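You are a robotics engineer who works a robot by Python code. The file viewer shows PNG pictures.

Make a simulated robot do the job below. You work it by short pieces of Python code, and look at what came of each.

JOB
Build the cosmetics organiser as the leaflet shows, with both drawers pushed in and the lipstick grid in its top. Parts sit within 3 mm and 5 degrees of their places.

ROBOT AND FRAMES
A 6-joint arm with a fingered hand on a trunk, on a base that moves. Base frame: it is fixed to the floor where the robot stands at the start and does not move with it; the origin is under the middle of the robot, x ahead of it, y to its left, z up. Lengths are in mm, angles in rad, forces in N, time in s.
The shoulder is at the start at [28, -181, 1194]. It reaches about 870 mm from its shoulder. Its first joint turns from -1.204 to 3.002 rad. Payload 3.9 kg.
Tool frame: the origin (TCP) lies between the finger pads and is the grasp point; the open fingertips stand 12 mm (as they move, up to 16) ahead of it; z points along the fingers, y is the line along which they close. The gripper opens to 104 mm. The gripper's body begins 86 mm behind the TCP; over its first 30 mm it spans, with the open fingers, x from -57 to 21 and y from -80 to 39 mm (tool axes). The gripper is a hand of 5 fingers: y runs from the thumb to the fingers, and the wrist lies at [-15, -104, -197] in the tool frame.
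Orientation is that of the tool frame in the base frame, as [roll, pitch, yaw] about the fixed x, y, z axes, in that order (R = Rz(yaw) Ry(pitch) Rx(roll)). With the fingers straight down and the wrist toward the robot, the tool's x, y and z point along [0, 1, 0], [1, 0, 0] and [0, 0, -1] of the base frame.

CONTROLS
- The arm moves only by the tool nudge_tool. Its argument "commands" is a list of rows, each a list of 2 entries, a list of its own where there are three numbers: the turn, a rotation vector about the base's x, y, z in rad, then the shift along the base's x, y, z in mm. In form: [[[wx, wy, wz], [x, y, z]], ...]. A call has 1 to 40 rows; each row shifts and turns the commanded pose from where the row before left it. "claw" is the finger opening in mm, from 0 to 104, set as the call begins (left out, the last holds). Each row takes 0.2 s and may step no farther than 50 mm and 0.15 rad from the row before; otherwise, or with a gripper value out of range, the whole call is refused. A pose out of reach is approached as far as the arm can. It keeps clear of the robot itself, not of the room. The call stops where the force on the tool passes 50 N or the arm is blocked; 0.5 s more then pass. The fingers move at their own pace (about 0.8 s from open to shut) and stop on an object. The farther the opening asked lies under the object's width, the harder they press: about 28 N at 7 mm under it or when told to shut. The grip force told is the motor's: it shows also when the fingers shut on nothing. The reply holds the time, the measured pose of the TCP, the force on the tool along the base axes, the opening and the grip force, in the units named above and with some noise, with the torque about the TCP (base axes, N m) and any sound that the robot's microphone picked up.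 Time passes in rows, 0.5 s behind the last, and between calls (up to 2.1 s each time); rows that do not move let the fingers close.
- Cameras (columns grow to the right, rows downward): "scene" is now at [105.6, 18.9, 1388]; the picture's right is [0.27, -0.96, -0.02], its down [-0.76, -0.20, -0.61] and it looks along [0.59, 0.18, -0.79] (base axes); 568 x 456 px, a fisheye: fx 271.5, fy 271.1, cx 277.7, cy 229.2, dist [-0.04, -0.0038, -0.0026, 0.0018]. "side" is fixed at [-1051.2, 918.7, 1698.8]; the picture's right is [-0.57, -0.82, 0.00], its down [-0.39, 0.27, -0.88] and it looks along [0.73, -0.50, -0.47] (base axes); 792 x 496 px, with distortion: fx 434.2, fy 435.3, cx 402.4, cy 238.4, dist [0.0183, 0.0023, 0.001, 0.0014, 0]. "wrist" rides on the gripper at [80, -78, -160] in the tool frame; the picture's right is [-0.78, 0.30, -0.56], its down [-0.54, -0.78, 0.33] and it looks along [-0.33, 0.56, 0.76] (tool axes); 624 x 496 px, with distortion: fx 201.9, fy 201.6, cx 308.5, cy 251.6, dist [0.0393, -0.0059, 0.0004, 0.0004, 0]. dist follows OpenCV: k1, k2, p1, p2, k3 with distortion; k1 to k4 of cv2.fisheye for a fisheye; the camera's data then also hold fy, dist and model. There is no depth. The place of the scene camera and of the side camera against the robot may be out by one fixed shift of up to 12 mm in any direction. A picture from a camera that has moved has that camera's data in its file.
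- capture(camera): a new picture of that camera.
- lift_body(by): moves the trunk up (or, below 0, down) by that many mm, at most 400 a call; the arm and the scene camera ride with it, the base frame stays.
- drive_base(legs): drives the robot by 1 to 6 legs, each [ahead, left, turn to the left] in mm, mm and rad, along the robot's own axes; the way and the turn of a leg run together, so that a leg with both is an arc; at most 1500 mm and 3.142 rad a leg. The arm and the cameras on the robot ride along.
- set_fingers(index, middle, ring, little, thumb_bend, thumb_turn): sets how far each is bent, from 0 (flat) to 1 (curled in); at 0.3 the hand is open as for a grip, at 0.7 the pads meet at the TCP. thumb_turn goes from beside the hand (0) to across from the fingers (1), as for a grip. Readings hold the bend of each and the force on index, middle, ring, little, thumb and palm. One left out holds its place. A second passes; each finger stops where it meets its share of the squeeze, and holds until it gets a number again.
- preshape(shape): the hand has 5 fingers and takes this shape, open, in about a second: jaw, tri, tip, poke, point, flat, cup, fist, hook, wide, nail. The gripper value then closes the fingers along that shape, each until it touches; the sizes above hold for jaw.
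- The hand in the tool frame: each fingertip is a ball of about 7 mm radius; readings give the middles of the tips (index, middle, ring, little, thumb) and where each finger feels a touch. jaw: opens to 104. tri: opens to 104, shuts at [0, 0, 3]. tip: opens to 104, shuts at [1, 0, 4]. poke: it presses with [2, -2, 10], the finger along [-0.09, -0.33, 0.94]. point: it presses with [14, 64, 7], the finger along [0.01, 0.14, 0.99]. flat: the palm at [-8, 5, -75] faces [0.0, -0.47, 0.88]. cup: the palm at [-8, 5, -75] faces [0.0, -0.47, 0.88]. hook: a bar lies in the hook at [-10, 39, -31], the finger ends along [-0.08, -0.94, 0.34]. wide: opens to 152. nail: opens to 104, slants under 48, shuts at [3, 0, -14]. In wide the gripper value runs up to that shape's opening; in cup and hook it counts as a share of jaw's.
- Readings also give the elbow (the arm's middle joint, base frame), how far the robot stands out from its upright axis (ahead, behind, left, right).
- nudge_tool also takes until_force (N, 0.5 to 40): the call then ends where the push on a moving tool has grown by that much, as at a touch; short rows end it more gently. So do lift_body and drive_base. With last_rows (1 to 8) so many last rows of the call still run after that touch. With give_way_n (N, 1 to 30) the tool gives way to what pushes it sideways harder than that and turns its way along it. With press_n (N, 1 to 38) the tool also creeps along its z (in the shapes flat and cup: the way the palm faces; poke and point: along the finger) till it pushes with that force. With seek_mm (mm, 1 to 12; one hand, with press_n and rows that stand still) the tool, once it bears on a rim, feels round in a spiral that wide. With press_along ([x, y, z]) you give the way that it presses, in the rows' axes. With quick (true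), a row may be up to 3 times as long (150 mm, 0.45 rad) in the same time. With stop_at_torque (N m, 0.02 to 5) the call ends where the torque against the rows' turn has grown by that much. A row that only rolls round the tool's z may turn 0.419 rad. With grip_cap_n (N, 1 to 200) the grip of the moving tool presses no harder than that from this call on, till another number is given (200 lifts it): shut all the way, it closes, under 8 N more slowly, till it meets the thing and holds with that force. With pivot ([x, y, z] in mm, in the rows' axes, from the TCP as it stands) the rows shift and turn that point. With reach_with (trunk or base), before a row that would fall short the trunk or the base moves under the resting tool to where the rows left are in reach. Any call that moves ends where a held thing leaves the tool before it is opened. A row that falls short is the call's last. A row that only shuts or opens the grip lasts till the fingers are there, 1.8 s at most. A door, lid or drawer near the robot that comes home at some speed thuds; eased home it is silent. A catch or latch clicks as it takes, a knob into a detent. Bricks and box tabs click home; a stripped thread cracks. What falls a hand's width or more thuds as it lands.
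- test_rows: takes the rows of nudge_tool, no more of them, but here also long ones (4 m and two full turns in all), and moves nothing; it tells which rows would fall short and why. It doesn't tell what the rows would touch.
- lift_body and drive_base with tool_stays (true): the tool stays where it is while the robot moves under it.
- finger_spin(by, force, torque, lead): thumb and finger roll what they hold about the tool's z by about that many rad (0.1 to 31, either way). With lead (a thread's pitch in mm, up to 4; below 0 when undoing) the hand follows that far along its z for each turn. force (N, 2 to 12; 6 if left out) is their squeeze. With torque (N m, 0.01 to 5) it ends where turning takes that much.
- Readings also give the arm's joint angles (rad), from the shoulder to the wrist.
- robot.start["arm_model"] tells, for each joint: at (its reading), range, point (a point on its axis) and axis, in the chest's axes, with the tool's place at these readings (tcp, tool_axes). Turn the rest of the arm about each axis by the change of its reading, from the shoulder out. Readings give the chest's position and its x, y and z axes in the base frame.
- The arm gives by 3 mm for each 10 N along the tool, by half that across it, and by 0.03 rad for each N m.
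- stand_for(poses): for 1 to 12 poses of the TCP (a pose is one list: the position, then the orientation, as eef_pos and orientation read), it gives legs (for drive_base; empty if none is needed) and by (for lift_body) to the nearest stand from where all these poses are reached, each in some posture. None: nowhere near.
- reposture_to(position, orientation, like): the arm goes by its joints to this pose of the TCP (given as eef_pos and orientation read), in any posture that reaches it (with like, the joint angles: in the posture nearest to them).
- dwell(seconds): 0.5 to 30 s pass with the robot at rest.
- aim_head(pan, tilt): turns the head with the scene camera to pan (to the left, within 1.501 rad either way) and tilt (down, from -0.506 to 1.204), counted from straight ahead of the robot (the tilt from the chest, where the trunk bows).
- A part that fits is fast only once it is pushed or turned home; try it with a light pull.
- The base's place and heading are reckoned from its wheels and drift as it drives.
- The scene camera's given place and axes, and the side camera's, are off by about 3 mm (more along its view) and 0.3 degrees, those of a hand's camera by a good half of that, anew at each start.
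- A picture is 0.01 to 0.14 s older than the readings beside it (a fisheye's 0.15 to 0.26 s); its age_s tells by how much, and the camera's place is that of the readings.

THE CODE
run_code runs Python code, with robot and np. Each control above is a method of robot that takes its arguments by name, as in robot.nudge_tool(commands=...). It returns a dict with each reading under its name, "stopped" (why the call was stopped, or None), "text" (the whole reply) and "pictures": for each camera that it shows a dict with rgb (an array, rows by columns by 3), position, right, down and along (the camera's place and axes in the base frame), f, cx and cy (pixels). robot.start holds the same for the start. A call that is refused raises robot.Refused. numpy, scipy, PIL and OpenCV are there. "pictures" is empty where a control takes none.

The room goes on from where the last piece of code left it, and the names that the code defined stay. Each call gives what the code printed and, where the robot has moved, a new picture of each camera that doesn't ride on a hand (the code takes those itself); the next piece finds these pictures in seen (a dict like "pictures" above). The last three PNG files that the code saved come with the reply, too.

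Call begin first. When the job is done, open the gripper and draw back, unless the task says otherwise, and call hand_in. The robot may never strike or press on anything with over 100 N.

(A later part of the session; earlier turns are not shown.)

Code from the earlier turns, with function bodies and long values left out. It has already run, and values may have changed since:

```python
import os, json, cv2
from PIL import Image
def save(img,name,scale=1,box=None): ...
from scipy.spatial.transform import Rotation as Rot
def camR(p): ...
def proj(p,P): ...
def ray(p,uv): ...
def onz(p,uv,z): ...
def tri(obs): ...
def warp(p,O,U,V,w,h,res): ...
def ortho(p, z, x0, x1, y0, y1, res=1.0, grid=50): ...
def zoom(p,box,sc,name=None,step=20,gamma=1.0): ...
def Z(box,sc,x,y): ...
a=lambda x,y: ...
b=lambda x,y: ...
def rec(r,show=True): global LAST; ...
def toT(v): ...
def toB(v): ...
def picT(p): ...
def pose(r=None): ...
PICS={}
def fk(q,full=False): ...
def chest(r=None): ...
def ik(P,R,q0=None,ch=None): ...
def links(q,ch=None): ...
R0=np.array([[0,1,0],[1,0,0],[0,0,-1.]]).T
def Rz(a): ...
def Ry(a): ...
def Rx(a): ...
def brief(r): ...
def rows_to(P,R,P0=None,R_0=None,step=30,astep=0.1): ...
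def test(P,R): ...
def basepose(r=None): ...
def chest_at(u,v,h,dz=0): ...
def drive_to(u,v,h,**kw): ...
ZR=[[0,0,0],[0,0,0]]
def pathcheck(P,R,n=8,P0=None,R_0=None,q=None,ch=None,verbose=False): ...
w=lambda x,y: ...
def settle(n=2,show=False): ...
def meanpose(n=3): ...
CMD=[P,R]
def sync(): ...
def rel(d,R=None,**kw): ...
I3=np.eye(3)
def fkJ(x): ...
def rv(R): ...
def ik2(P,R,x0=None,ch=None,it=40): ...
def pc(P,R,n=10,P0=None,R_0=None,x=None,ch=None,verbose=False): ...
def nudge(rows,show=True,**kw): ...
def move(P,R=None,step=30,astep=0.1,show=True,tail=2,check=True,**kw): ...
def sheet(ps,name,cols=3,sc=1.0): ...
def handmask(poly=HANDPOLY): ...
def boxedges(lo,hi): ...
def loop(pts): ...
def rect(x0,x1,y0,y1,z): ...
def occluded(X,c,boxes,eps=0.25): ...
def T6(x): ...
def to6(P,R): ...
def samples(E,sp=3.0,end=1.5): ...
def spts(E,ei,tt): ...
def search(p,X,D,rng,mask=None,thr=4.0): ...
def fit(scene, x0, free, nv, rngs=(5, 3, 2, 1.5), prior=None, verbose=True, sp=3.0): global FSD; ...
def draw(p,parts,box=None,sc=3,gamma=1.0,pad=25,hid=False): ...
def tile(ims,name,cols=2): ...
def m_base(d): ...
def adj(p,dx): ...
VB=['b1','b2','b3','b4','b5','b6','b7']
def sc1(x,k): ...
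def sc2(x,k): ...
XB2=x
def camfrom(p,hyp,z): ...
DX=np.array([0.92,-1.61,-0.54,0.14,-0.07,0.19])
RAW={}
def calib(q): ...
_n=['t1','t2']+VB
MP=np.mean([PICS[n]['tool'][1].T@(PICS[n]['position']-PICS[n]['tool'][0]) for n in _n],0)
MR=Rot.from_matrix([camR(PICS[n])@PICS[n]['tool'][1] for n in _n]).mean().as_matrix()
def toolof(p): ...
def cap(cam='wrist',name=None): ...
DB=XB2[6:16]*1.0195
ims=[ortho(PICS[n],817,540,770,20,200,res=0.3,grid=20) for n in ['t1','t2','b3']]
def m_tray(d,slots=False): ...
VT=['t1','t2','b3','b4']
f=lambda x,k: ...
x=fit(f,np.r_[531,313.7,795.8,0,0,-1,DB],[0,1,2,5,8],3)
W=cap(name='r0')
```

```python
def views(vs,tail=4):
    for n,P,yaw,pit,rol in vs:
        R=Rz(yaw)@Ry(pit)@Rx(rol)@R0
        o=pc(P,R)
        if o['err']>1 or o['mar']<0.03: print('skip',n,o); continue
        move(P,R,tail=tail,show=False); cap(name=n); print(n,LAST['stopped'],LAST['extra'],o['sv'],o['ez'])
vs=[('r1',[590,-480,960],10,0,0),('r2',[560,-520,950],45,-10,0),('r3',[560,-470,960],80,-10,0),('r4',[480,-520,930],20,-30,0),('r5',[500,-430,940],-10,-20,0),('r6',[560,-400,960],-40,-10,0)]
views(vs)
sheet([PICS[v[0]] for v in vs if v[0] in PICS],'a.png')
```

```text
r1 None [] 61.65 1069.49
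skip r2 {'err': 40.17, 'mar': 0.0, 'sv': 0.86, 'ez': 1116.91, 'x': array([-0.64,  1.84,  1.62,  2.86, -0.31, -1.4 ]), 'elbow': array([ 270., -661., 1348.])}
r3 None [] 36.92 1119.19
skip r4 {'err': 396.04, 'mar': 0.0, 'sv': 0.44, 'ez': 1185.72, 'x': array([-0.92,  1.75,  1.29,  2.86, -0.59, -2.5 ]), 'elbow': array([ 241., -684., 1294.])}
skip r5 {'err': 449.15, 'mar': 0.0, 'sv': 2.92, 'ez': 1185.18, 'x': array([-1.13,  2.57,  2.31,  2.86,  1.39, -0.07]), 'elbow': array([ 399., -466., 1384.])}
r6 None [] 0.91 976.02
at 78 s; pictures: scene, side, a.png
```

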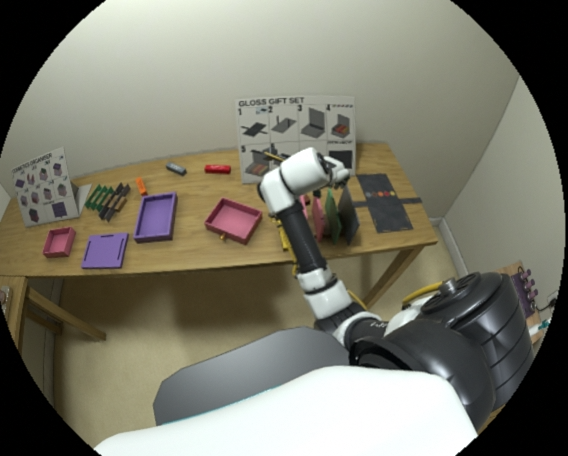

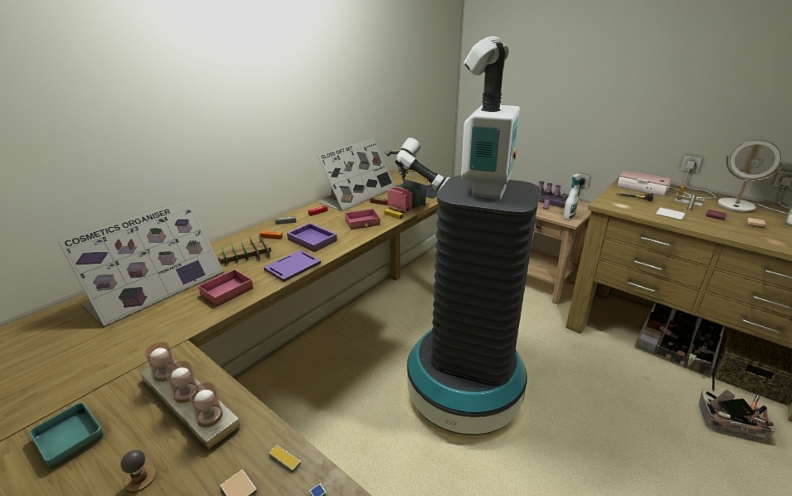

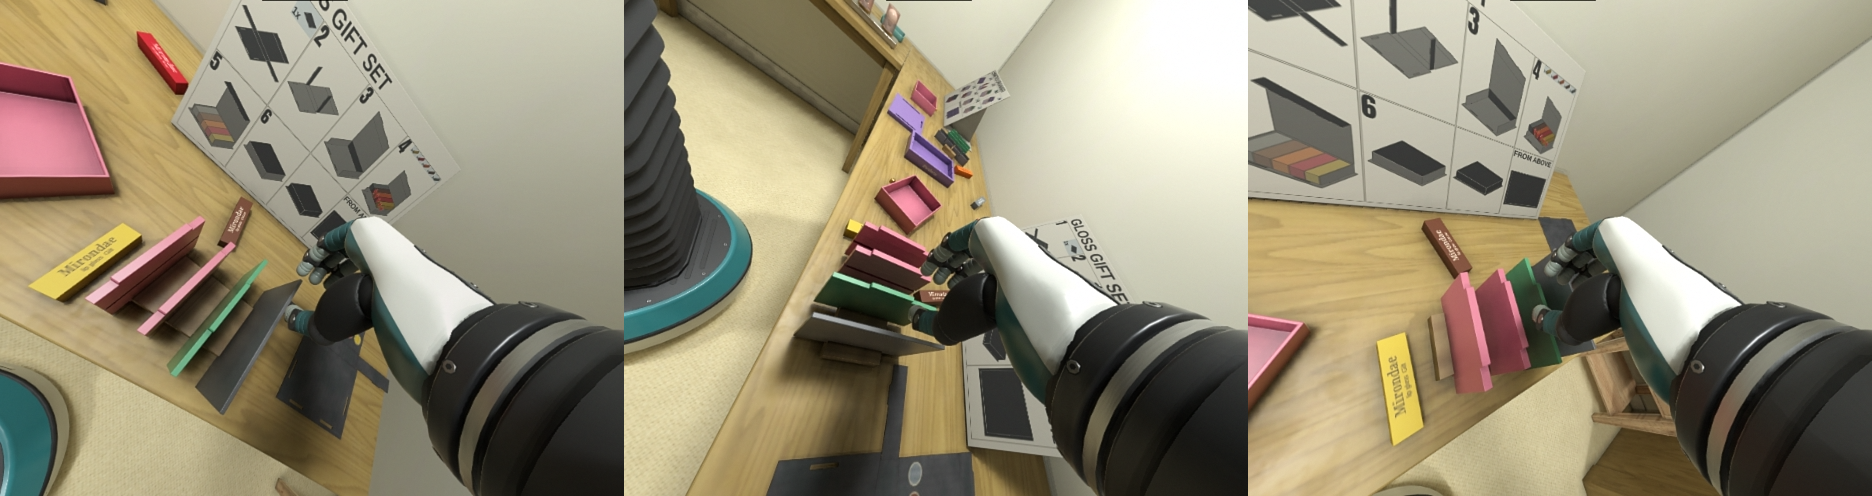

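```python
tile([zoom(PICS['r1'],(75,200,315,420),4,gamma=0.7),zoom(PICS['r3'],(160,205,340,375),5,gamma=0.6),zoom(PICS['r6'],(170,245,330,405),5,gamma=0.7),zoom(PICS['r0'],(140,250,320,440),4.5,gamma=0.7)],'a.png')
```

```text
at 78 s; pictures: a.png
```

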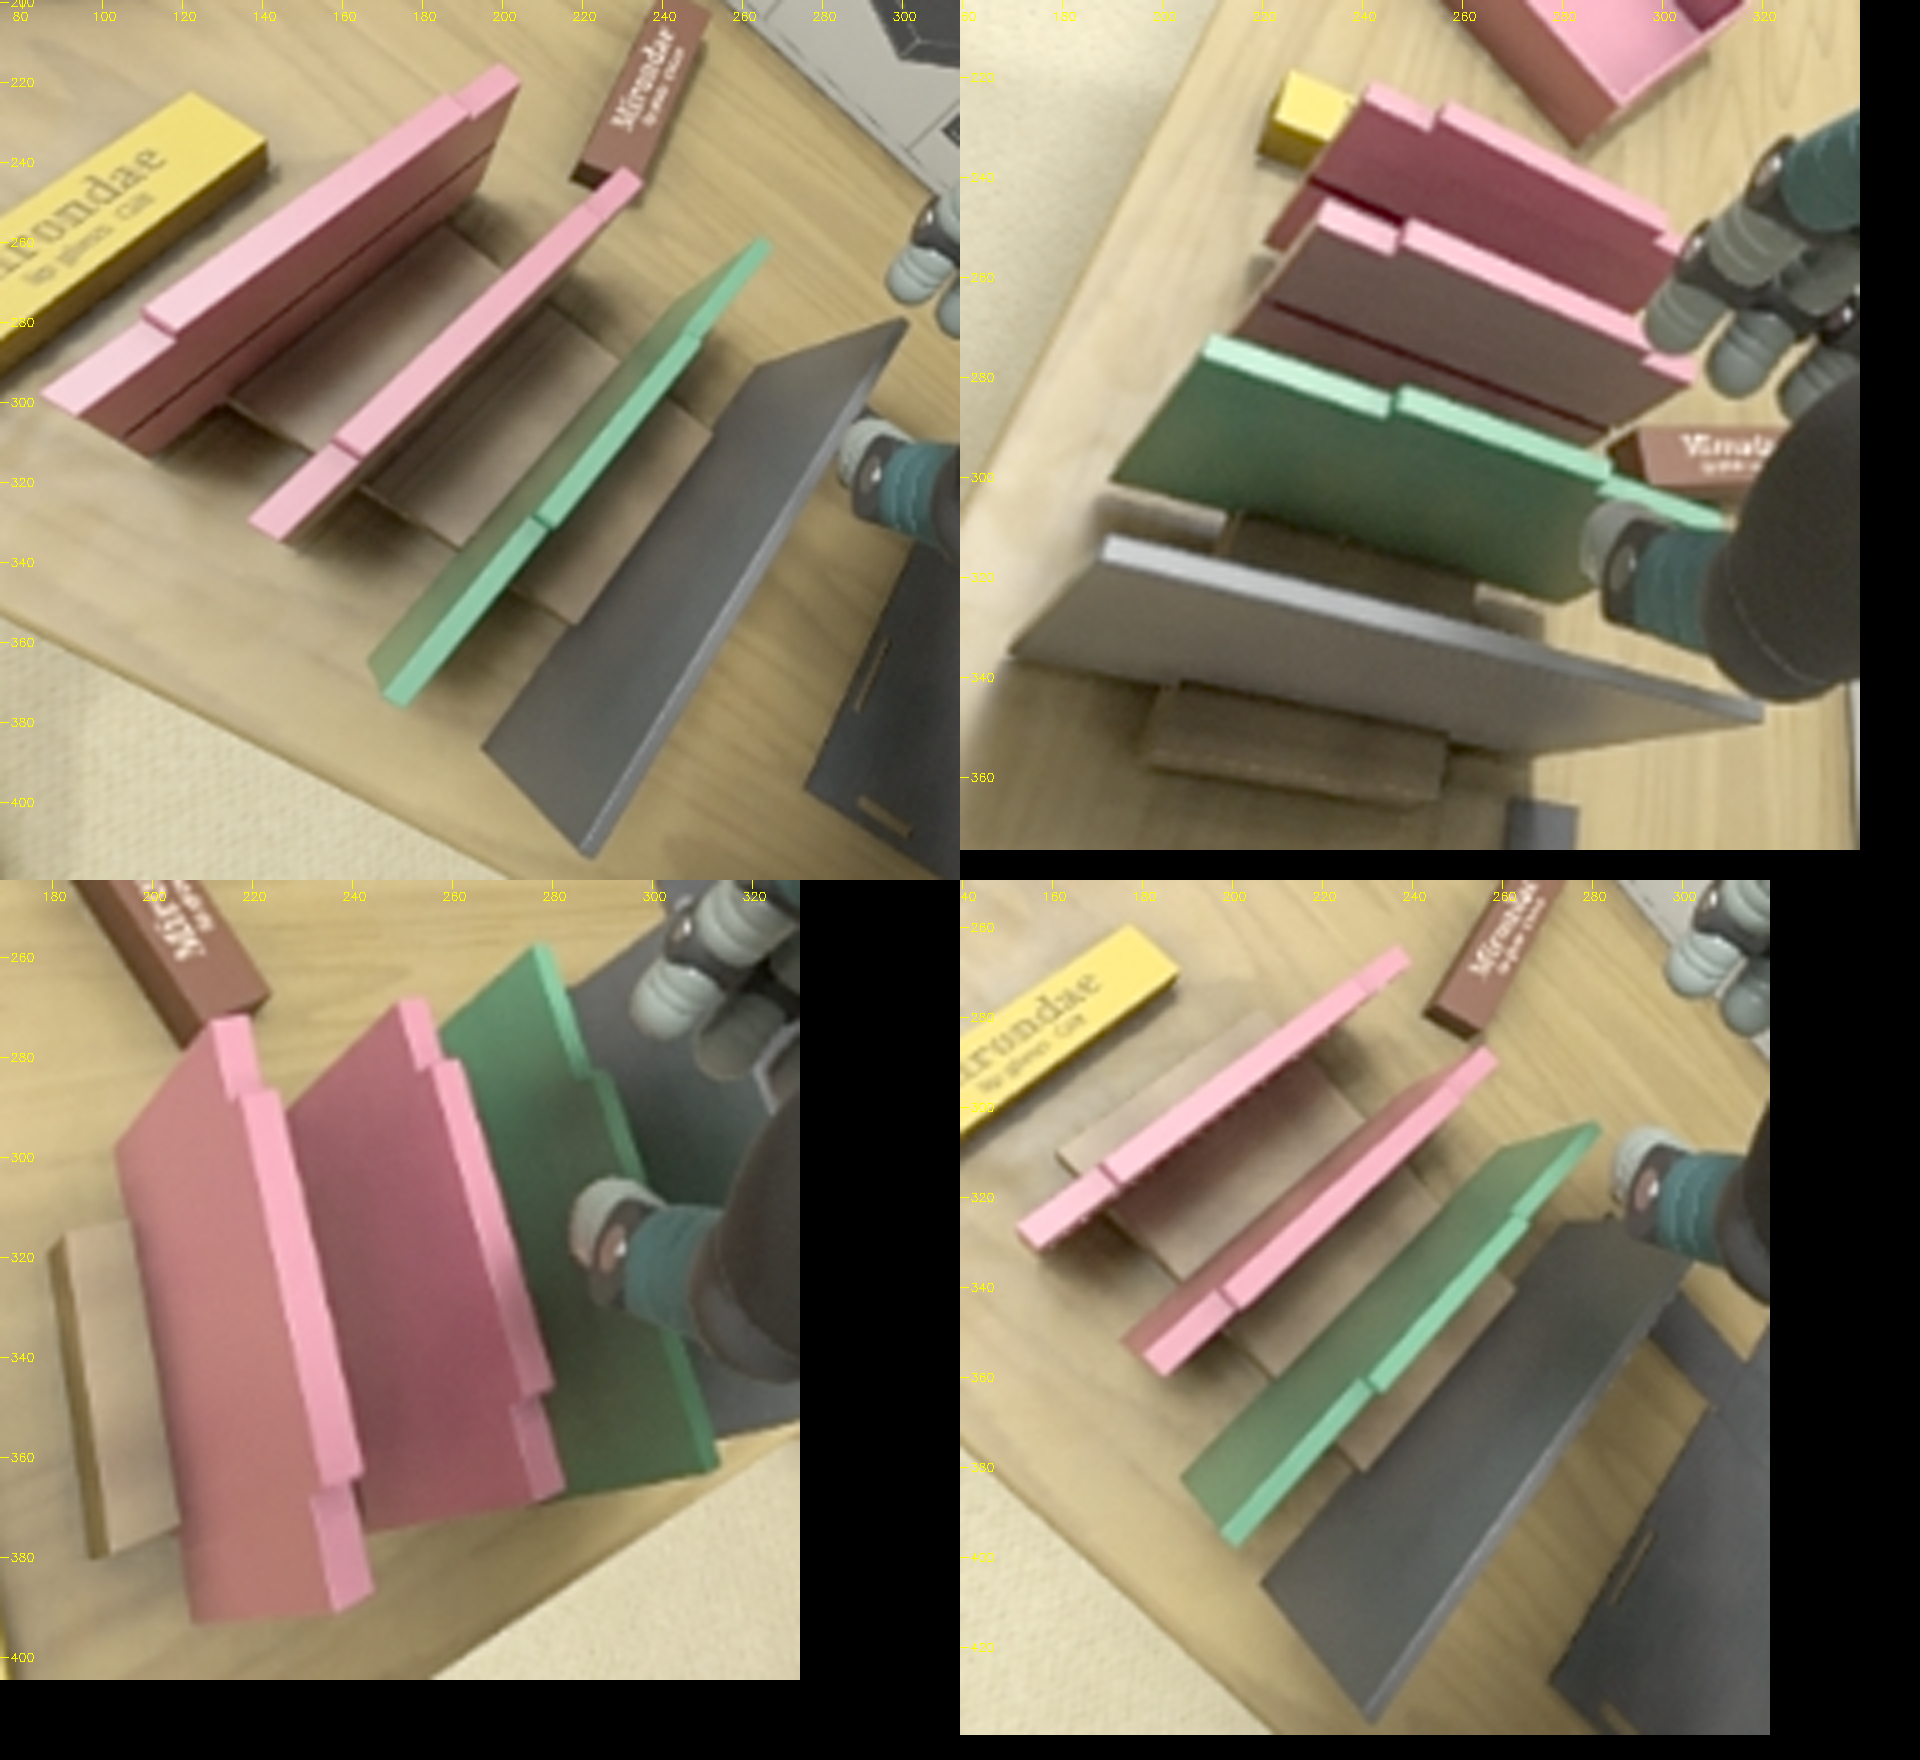

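```python
z1=lambda x,y:(PICS['r1'],Z((75,200),4,x,y)); z3=lambda x,y:(PICS['r3'],Z((160,205),5,x-960,y)); z6=lambda x,y:(PICS['r6'],Z((170,245),5,x,y-880)); z0=lambda x,y:(PICS['r0'],Z((140,250),4.5,x-960,y-880))
for n,o in [('p1 near top R',[z1(76,418),z3(1358,104),z6(374,1591)]),('p1 far top L',[z1(500,63),z6(212,1021)]),('p1 tab near L',[z1(143,309),z3(1448,102),z6(326,1483)]),('p1 near bot L',[z6(192,1621),z3(1275,225)]),
 ('p2 near top R',[z1(283,543),z3(1316,222),z6(566,1488)]),('p2 far top R',[z1(641,184),z3(1690,378),z6(426,1000)]),
 ('g near top R',[z1(404,707),z3(1203,353),z6(720,1464)]),('g far top R',[z1(772,244),z6(548,946),z0(1601,1129)]),('g tab near R',[z1(553,528),z3(1397,405)]),
 ('s near top R',[z1(593,858),z3(1103,558),z0(1376,1721)]),('s far top R',[z1(908,323),z3(1763,722)]),('s near bot',[z1(482,747),z0(1262,1583),z3(1012,642)])]:
    print(n,*tri(o))
```

```text
p1 near top R [ 500.36 -358.42  877.93] [2.56, 0.84, 1.24]
p1 far top L [ 619.57 -350.45  882.49] [0.91, 0.91]
p1 tab near L [ 521.75 -350.79  886.96] [1.66, 0.58, 0.79]
p1 near bot L [ 501.21 -350.19  791.56] [0.9, 0.56]
p2 near top R [ 500.35 -403.4   880.33] [2.29, 0.44, 1.07]
p2 far top R [ 618.84 -402.72  881.01] [1.37, 0.78, 0.47]
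g near top R [ 487.93 -446.61  879.72] [1.66, 0.42, 0.73]
g far top R [ 630.99 -444.94  883.91] [1.37, 0.84, 0.39]
g tab near R [ 531.21 -446.41  885.35] [0.64, 0.45]
s near top R [ 484.21 -497.59  895.16] [1.23, 0.04, 1.06]
s far top R [ 639.68 -497.42  892.14] [0.06, 0.06]
s near bot [ 483.68 -488.72  779.7 ] [1.19, 1.21, 0.22]
at 78 s; pictures: none, as the robot has not moved
```

```python
def m_panel(d,groove=0,gz=None,gw=4.5):
    L,t,H,tl,th,tb=d[:6]   # origin: middle of the body's top (shoulder level); x along, y across
    out=[(-L/2,0),(-tl/2,0),(-tl/2,th),(tl/2,th),(tl/2,0),(L/2,0),(L/2,-H),(tl/2,-H),(tl/2,-H-tb),(-tl/2,-H-tb),(-tl/2,-H),(-L/2,-H)] if tl>0 else [(-L/2,0),(L/2,0),(L/2,-H),(-L/2,-H)]
    E=[]
    for sg in(-1,1): E+=loop([(x_,sg*t/2,z_) for x_,z_ in out])
    E+=[(np.array([x_,-t/2,z_]),np.array([x_,t/2,z_])) for x_,z_ in out]
    if groove:
        gz=-H/2 if gz is None else gz
        for sg in(-1,1): E.append((np.array([-L/2,groove*t/2,gz+sg*gw/2]),np.array([L/2,groove*t/2,gz+sg*gw/2])))
    Bx=[((-L/2,-t/2,-H),(L/2,t/2,0))]+([((-tl/2,-t/2,-H-tb),(tl/2,t/2,th))] if tl>0 else [])
    return E,Bx
VR=['r0','r1','r3','r6']
def scR(x,k):
    p=adj(PICS[VR[k]],np.r_[x[44+3*k:47+3*k],0,0,0])
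    return p,[(*m_panel(x[24:30],-1,x[42],x[43]),*T6(x[0:6])),(*m_panel(x[24:30],-1,x[42],x[43]),*T6(x[6:12])),(*m_panel(x[30:36]),*T6(x[12:18])),(*m_panel(x[36:42]),*T6(x[18:24])),([],[((-30,-90,0),(30,90,14))],np.array([560,-425,782.]),I3)]
x=np.r_[560,-354,881,0,0,0, 560,-399,881,0,0,0, 560,-443.5,881,0,0,0, 562,-495,894,0,0,0, 119,8,90,78,5,5, 143,5,90,58,5,5, 155,3,112,0,0,0, -45,4.5,np.zeros(12)]
pr=lambda y:y[44:56]*3
x=fit(scR,x,[0,1,2,3,5,6,7,8,9,11,12,13,14,15,17,18,19,20,21,23]+list(range(44,56)),4,rngs=(3,2.5),prior=pr)
x=fit(scR,x,[0,1,2,3,5,6,7,8,9,11,12,13,14,15,17,18,19,20,21,23,24,25,26,27,28,30,31,32,33,34,36,37,38,42,43]+list(range(44,56)),4,rngs=(2.5,2,1.5),prior=pr)
print(x[:42].reshape(-1,6),x[42:44],x[44:]); XR=x
tile([draw(*scR(x,k),sc=4,gamma=.7,pad=8) for k in range(4)],'a.png',2)
```

```text
n 2806 med 0.27 per [(218, 0.27), (141, 0.17), (189, 0.21), (159, 0.24), (277, 0.21), (216, 0.24), (173, 0.27), (183, 0.41), (176, 0.37), (213, 0.35), (163, 0.42), (227, 0.37), (169, 0.21), (153, 0.17)]
n 2811 med 0.14 per [(221, 0.14), (140, 0.12), (187, 0.09), (163, 0.18), (276, 0.21), (217, 0.24), (172, 0.09), (183, 0.12), (177, 0.14), (215, 0.13), (161, 0.13), (231, 0.18), (169, 0.15), (151, 0.11)]
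[[ 560.71 -354.38  879.36    0.93    0.     -0.14]
 [ 560.39 -399.49  879.65    0.09    0.     -0.12]
 [ 560.32 -444.61  879.56   -0.07    0.     -0.14]
 [ 560.26 -495.84  895.16    2.89    0.     -0.21]
 [ 120.1     7.94   86.46   78.12    7.06    5.  ]
 [ 145.55    6.02   89.93   59.1     7.06    5.  ]
 [ 154.05    4.47  113.89    0.      0.      0.  ]] [-45.87   5.33] [ 0.05 -0.02  1.5  -0.25  1.57  0.01 -0.02 -0.14 -0.05 -0.65 -0.81  0.04]
at 78 s; pictures: a.png
```

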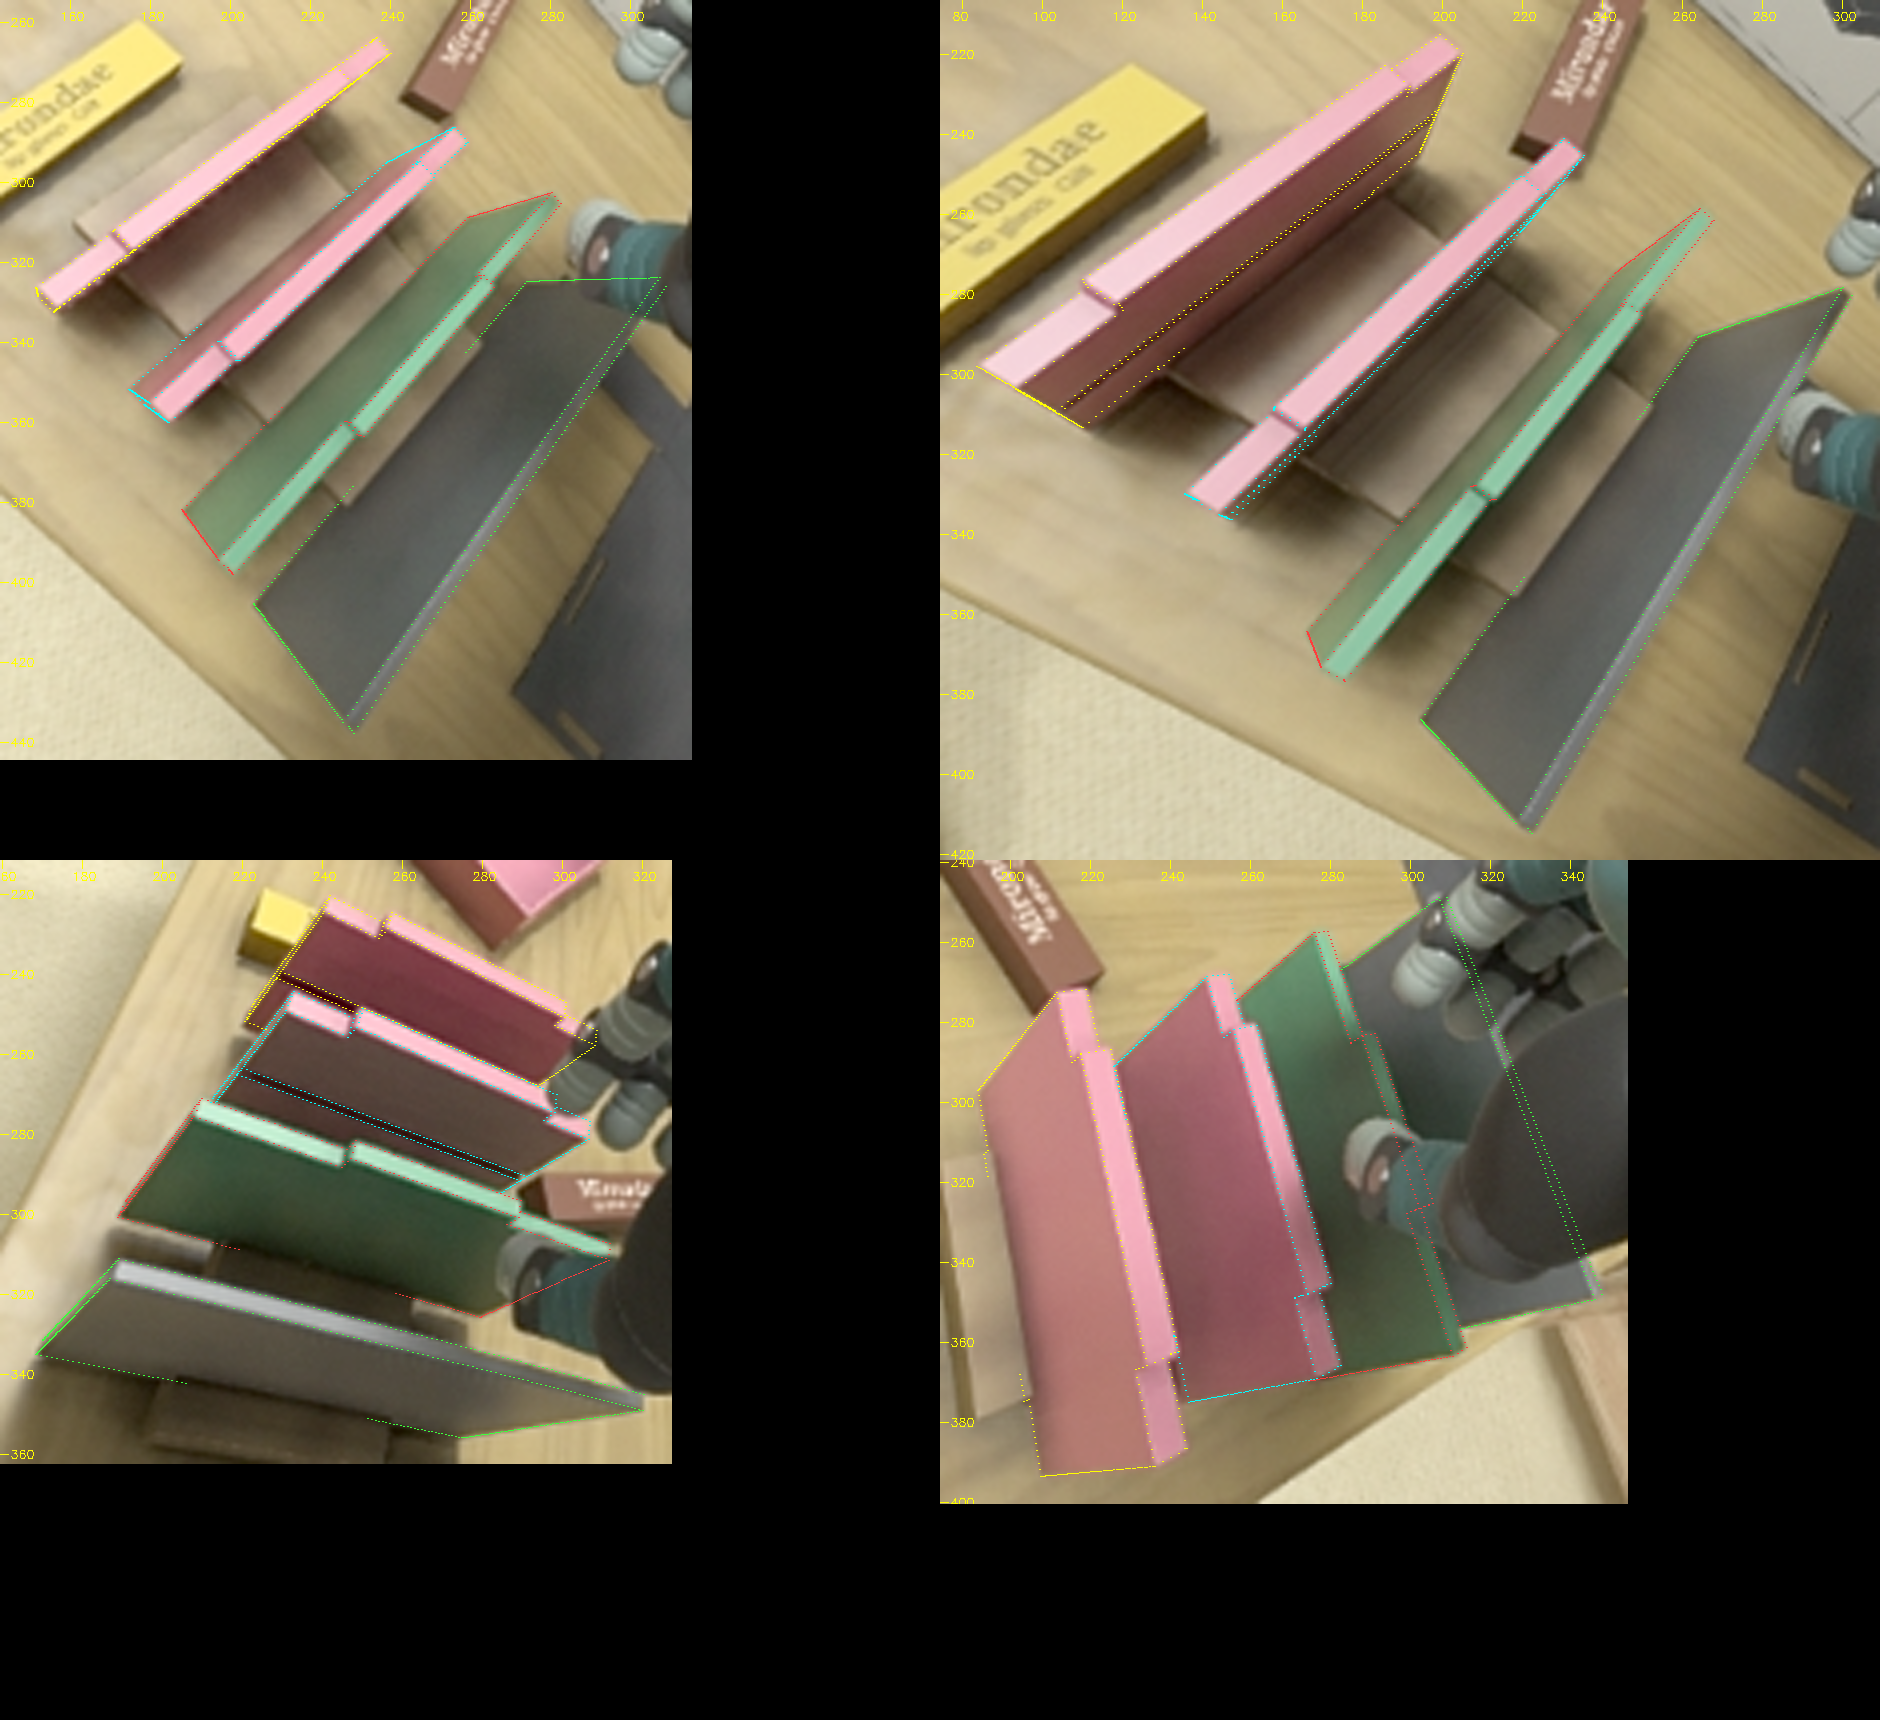

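```python
def handprofile(p,x=0,res=0.25):
    P,R=toolof(p)
    im=warp(p,P+R@[x,-100,-120],R[:,1],R[:,2],int(190/res),int(150/res),res).copy()
    for y in range(-100,90,20):
        j=int((y+100)/res); cv2.line(im,(j,0),(j,im.shape[0]),(0,255,255),1); cv2.putText(im,str(y),(j+2,12),0,0.4,(255,255,0),1)
    for z in range(-120,30,20):
        i=int((z+120)/res); cv2.line(im,(0,i),(im.shape[1],i),(0,255,255),1); cv2.putText(im,str(z),(2,i-2),0,0.4,(255,255,0),1)
    for t in p['tips']: cv2.circle(im,(int((t[1]+100)/res),int((t[2]+120)/res)),int(7/res),(255,0,0),1)
    return im
print(pc([560,-380,1000],Rz(90)@R0,verbose=True))
Ra=Rz(0)@R0
print(pc([600,-380,1000],Ra))
move([600,-380,1000],Ra)
rec(robot.aim_head(pan=-0.6,tilt=0.55),False)
print(pc([560,-380,1000],Rz(90)@R0))
move([560,-380,1000],Rz(90)@R0,claw=26)
W=cap(name='h1'); S=cap('scene'); 
P,R=pose(); u=proj(S,P+R@[0,-20,-60])[0].astype(int)
tile([handprofile(W),handprofile(S),zoom(S,(u[0]-70,u[1]-70,u[0]+70,u[1]+70),5)],'a.png',2); print(LAST['fingertips'])
```

```text
0.1 [ 0.18  0.13  1.96 -0.46 -1.55  0.7 ] 0.1 114 elbow [ 179. -398.  977.] wrist [ 434. -347. 1142.]
0.2 [ 0.14  0.22  2.04 -0.24 -1.52  0.56] 0.1 100 elbow [ 177. -433.  980.] wrist [ 429. -372. 1148.]
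0.3 [ 0.1   0.36  2.1   0.   -1.49  0.45] 0.1 86 elbow [ 179. -477.  990.] wrist [ 431. -398. 1155.]
0.4 [ 0.06  0.52  2.13  0.26 -1.42  0.36] 0.1 75 elbow [ 185. -526. 1011.] wrist [ 439. -423. 1161.]
0.5 [ 0.04  0.68  2.13  0.53 -1.33  0.25] 0.0 67 elbow [ 194. -569. 1040.] wrist [ 452. -445. 1168.]
0.6 [ 0.06  0.8   2.1   0.79 -1.26  0.07] 0.0 64 elbow [ 206. -597. 1068.] wrist [ 471. -464. 1174.]
0.7 [ 0.11  0.86  2.03  1.03 -1.27 -0.17] 0.0 65 elbow [ 221. -606. 1085.] wrist [ 494. -478. 1181.]
0.8 [ 0.21  0.86  1.94  1.21 -1.38 -0.43] 0.0 71 elbow [ 240. -598. 1090.] wrist [ 520. -486. 1187.]
0.9 [ 0.33  0.81  1.84  1.32 -1.55 -0.67] 0.2 80 elbow [ 262. -577. 1088.] wrist [ 547. -488. 1192.]
1.0 [ 0.45  0.73  1.72  1.36 -1.75 -0.88] 0.1 88 elbow [ 286. -550. 1086.] wrist [ 575. -484. 1197.]
{'err': 0.2, 'mar': 0.25, 'sv': 63.63, 'ez': 977.38, 'x': array([ 0.45,  0.73,  1.72,  1.36, -1.75, -0.88]), 'elbow': array([ 286., -550., 1086.])}
{'err': 0.0, 'mar': 0.35, 'sv': 96.73, 'ez': 980.85, 'x': array([ 0.35,  0.36,  1.93,  0.14, -1.66,  0.4 ]), 'elbow': array([ 250., -452., 1014.])}
t 80.5 P [ 602.  -380.1 1000.6] rpy [0.2 0.  0.1] F [-0.6 -0.6  0.5] M [ 0.01 -0.03 -0.01] gap 29.8 gf 0.1 q [ 0.36  0.35  1.94  0.13 -1.67  0.39] stop None
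{'err': 0.05, 'mar': 0.26, 'sv': 77.47, 'ez': 1020.3, 'x': array([ 0.44,  0.73,  1.73,  1.36, -1.75, -0.88]), 'elbow': array([ 286., -551., 1086.])}
t 85.5 P [ 561.9 -379.6  999.5] rpy [-0.1 -0.3 90.2] F [-0.1 -0.2  0.7] M [0.01 0.01 0.03] gap 27.1 gf 0.1 q [ 0.44  0.73  1.74  1.37 -1.75 -0.88] stop None
[[6.3, 19.6, 3.5], [-11.1, 20.1, 4.4], [-27.2, 20.3, -0.1], [-43.1, 23.0, -12.0], [0.0, -20.4, 3.1]]
at 85 s; pictures: scene, side, a.png
```

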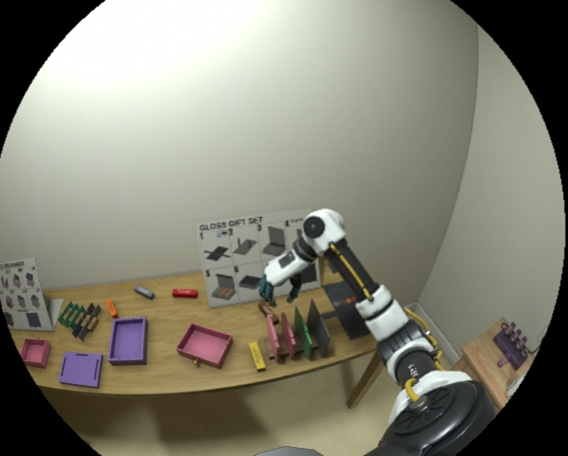

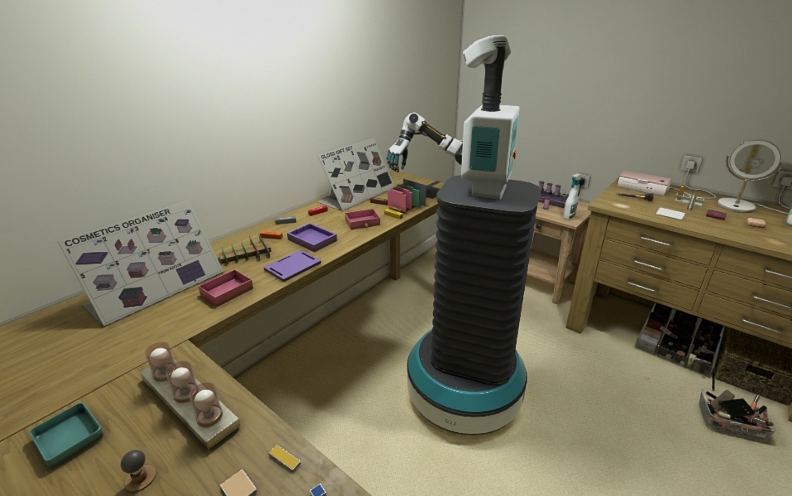

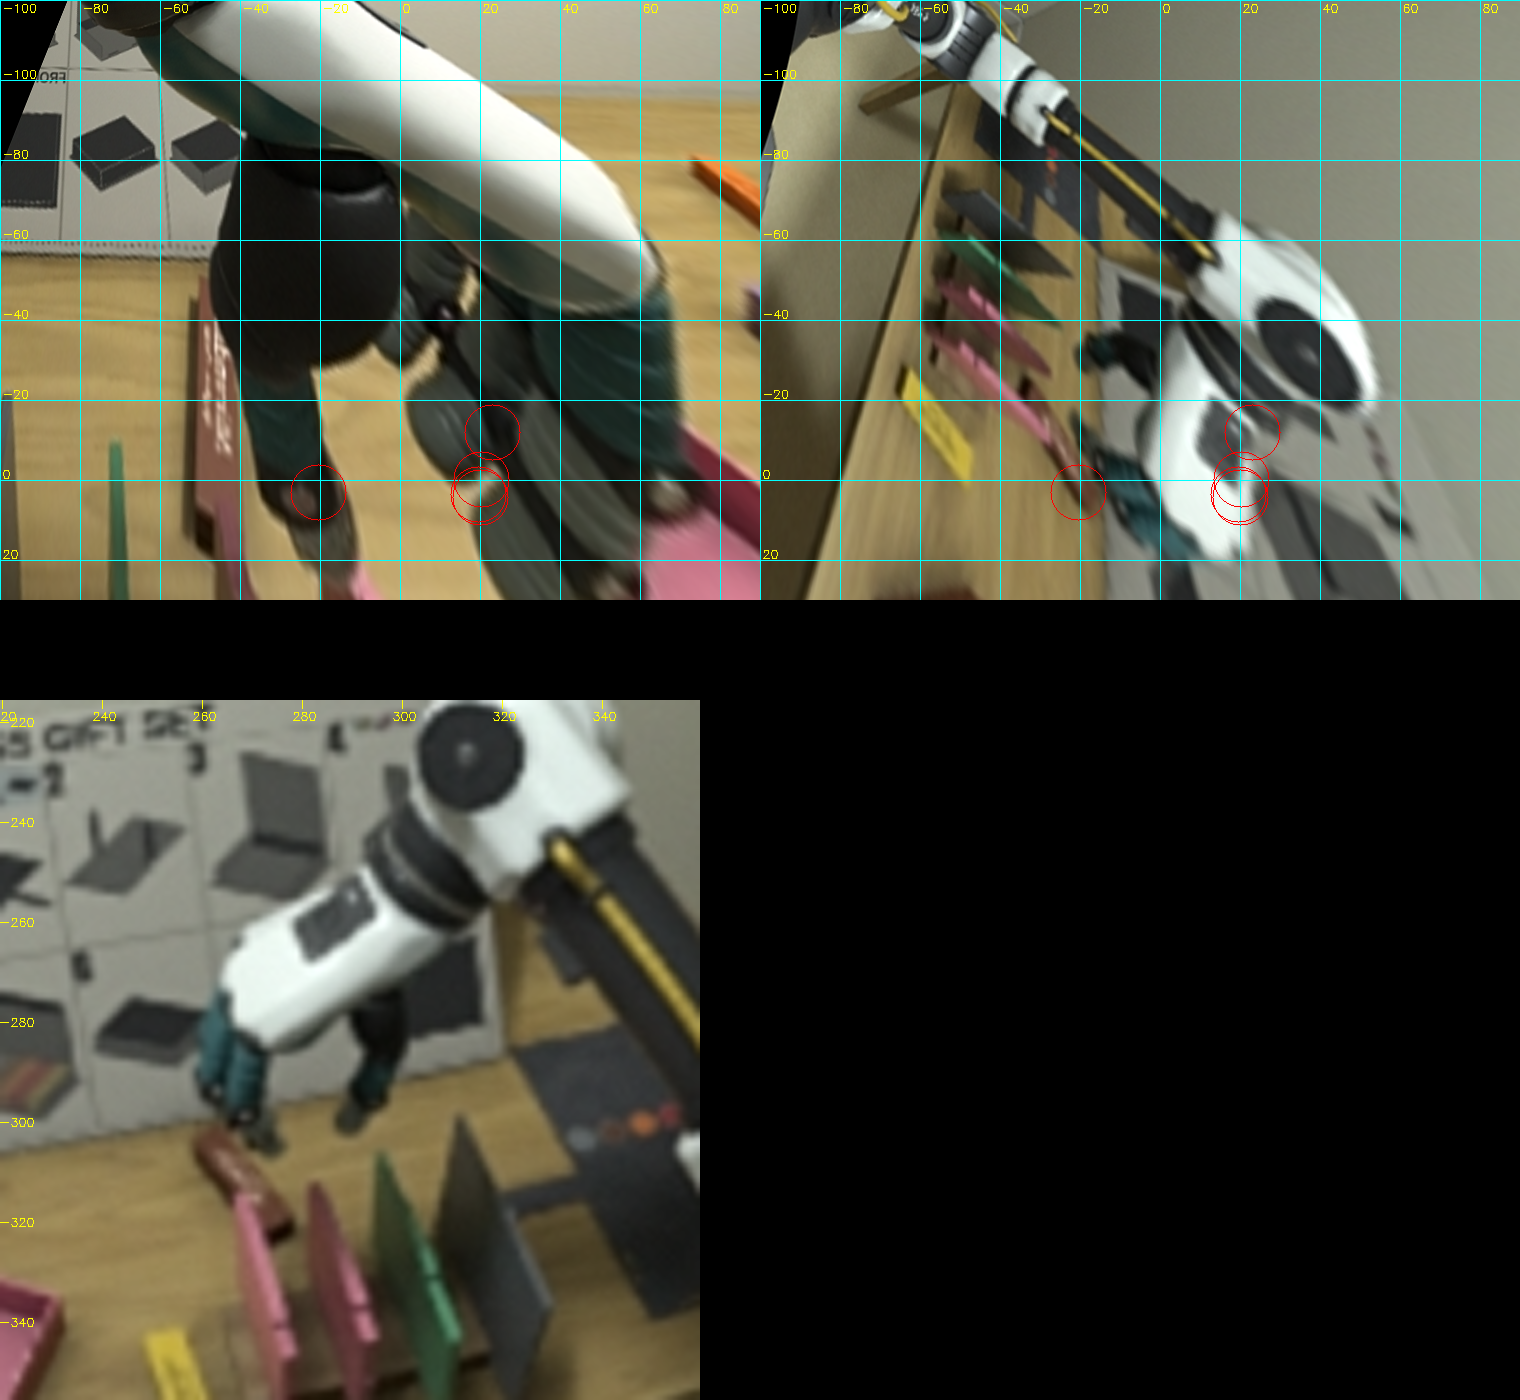

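```python
def handprofile(p,x=0,res=0.25):
    P,R=toolof(p) if p['rgb'].shape[1]==624 else p['tool']
    im=warp(p,P+R@[x,-100,-120],R[:,1],R[:,2],int(190/res),int(150/res),res).copy()
    for y in range(-100,90,20):
        j=int((y+100)/res); cv2.line(im,(j,0),(j,im.shape[0]),(0,255,255),1); cv2.putText(im,str(y),(j+2,12),0,0.4,(255,255,0),1)
    for z in range(-120,30,20):
        i=int((z+120)/res); cv2.line(im,(0,i),(im.shape[1],i),(0,255,255),1); cv2.putText(im,str(z),(2,i-2),0,0.4,(255,255,0),1)
    for t in p['tips']: cv2.circle(im,(int((t[1]+100)/res),int((t[2]+120)/res)),int(7/res),(255,0,0),1)
    return im
im=zoom(W,(260,200,420,370),5)
P,R=toolof(W)
for t in W['tips']:
    u=proj(W,P+R@t)[0]; d=np.linalg.norm(P+R@t-W['position']); cv2.circle(im,tuple(((u-[260,200]+.5)*5).astype(int)),int(7/d*202*5),(255,0,0),1)
tile([handprofile(S,6),im],'a.png',2)
```

```text
at 85 s; pictures: a.png
```

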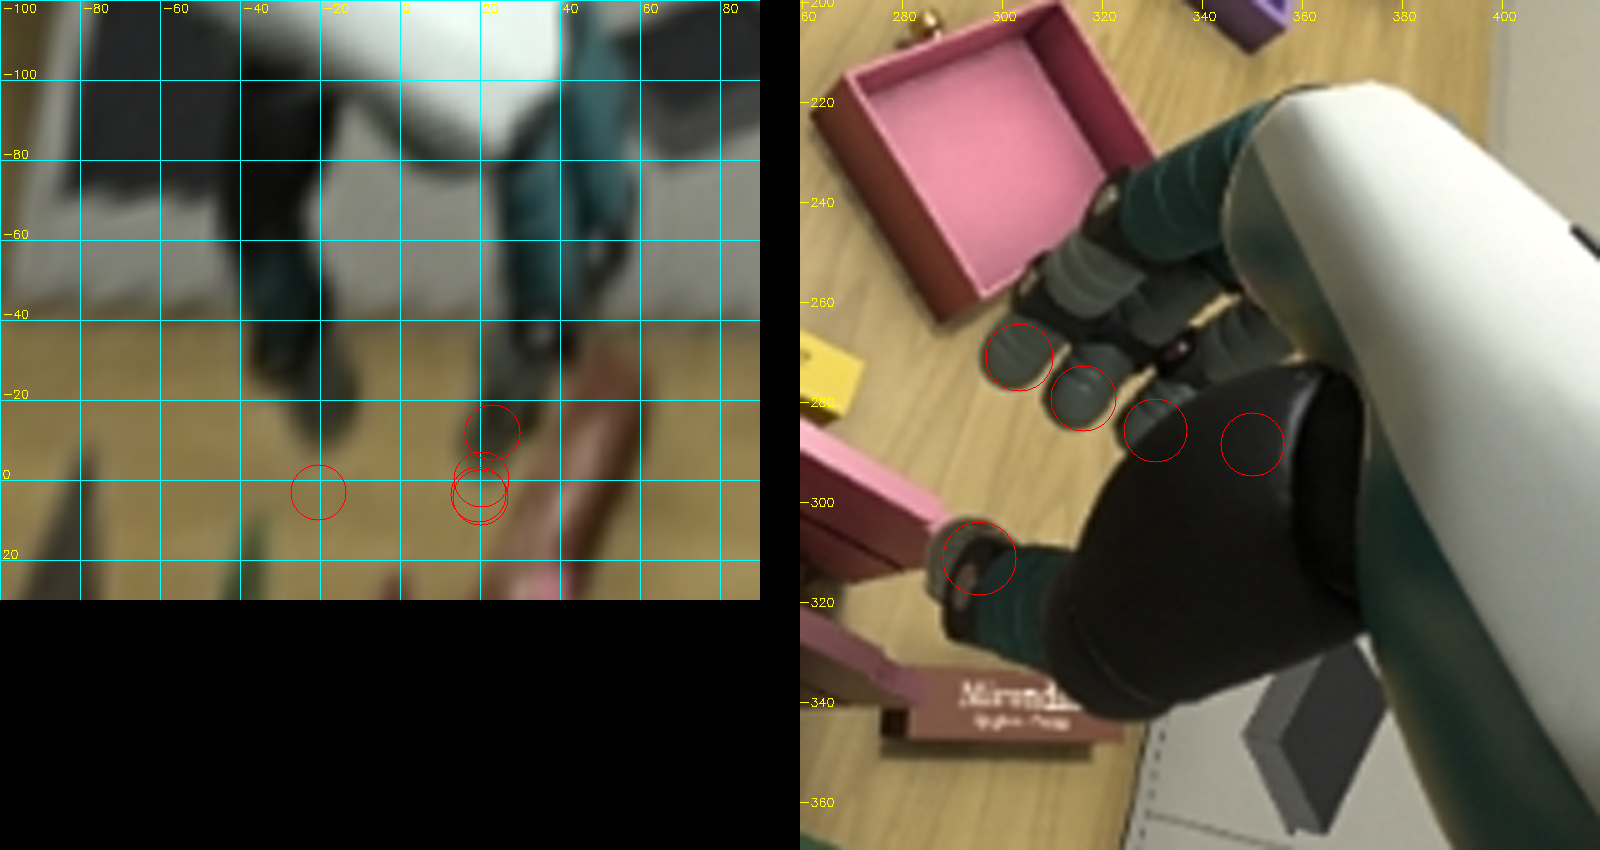

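```python
def fine(P,R,n=4,tol=0.25,atol=0.12,verbose=True,**kw):
    for i in range(n+1):
        W=cap(); p,r=toolof(W); e=np.array(P)-p; w_=rv(R@r.T)
        if verbose: print('  fine',e.round(2),np.degrees(w_).round(2))
        if (np.abs(e).max()<tol and np.degrees(np.abs(w_).max())<atol) or i==n: break
        if np.linalg.norm(e)>15: raise Exception('far')
        r_=nudge([[toB(w_).tolist(),toB(e).tolist()],ZR,ZR],False,**kw)
        if r_['stopped']: print('stopped',r_['stopped']); W=cap(); break
    return W
DS=np.array([120.1,7.95,89.5,78.1,7.05,7.05]); DK=np.array([145.5,6.0,89.7,59.1,7.05,7.05]); DH=np.array([154.05,4.3,113.9,0,0,0])
MS=m_panel(DS,-1,-45.5,5.2); MK=m_panel(DK); MH=m_panel(DH)
RACK=([],[((-30,-90,0),(30,90,14))],np.array([560,-425,782.]),I3)
Rg=Rz(89.9)@R0
move([557,-354.4,915],Rg,claw=22)
W=fine([557,-354.4,915],Rg); PICS['g1']=W
f=lambda x,k:(W,[(*MS,*T6(XR[0:6]+np.r_[x[:3],0,0,0])),(*MS,*T6(XR[6:12]+np.r_[x[:3],0,0,0])),(*MK,*T6(XR[12:18]+np.r_[x[:3],0,0,0])),(*MH,*T6(XR[18:24]+np.r_[x[:3],0,0,0])),RACK])
x=fit(f,np.zeros(3),[0,1,2],1,rngs=(3,2,1.5)); print(x)
Image.fromarray(draw(*f(x,0),sc=3.5,gamma=.8)).save('a.png')
```

```text
t 86.5 P [ 557.5 -355.7  913.9] rpy [ 0.  -0.2 90.1] F [-0.2  0.6 -0.2] M [ 0.02 -0.01 -0.01] gap 20.8 gf 0.1 q [ 0.37  0.57  1.64  1.18 -1.68 -1.02] stop None
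  fine [-2.18  0.05  1.09] [-0.21  0.03 -0.18]
  fine [ 0.62 -1.58 -0.79] [ 0.23 -0.06 -0.09]
  fine [ 0.5   1.1  -0.63] [-0.31 -0.07 -0.2 ]
  fine [-1.56 -0.33  0.53] [0.32 0.14 0.35]
  fine [ 1.29 -0.3  -1.68] [-0.37 -0.22 -0.2 ]
n 779 med 0.23 per [(175, 0.33), (285, 0.2), (181, 0.27), (138, 0.2)]
[-1.79 -0.17  2.23]
at 90 s; pictures: scene, side, a.png
```

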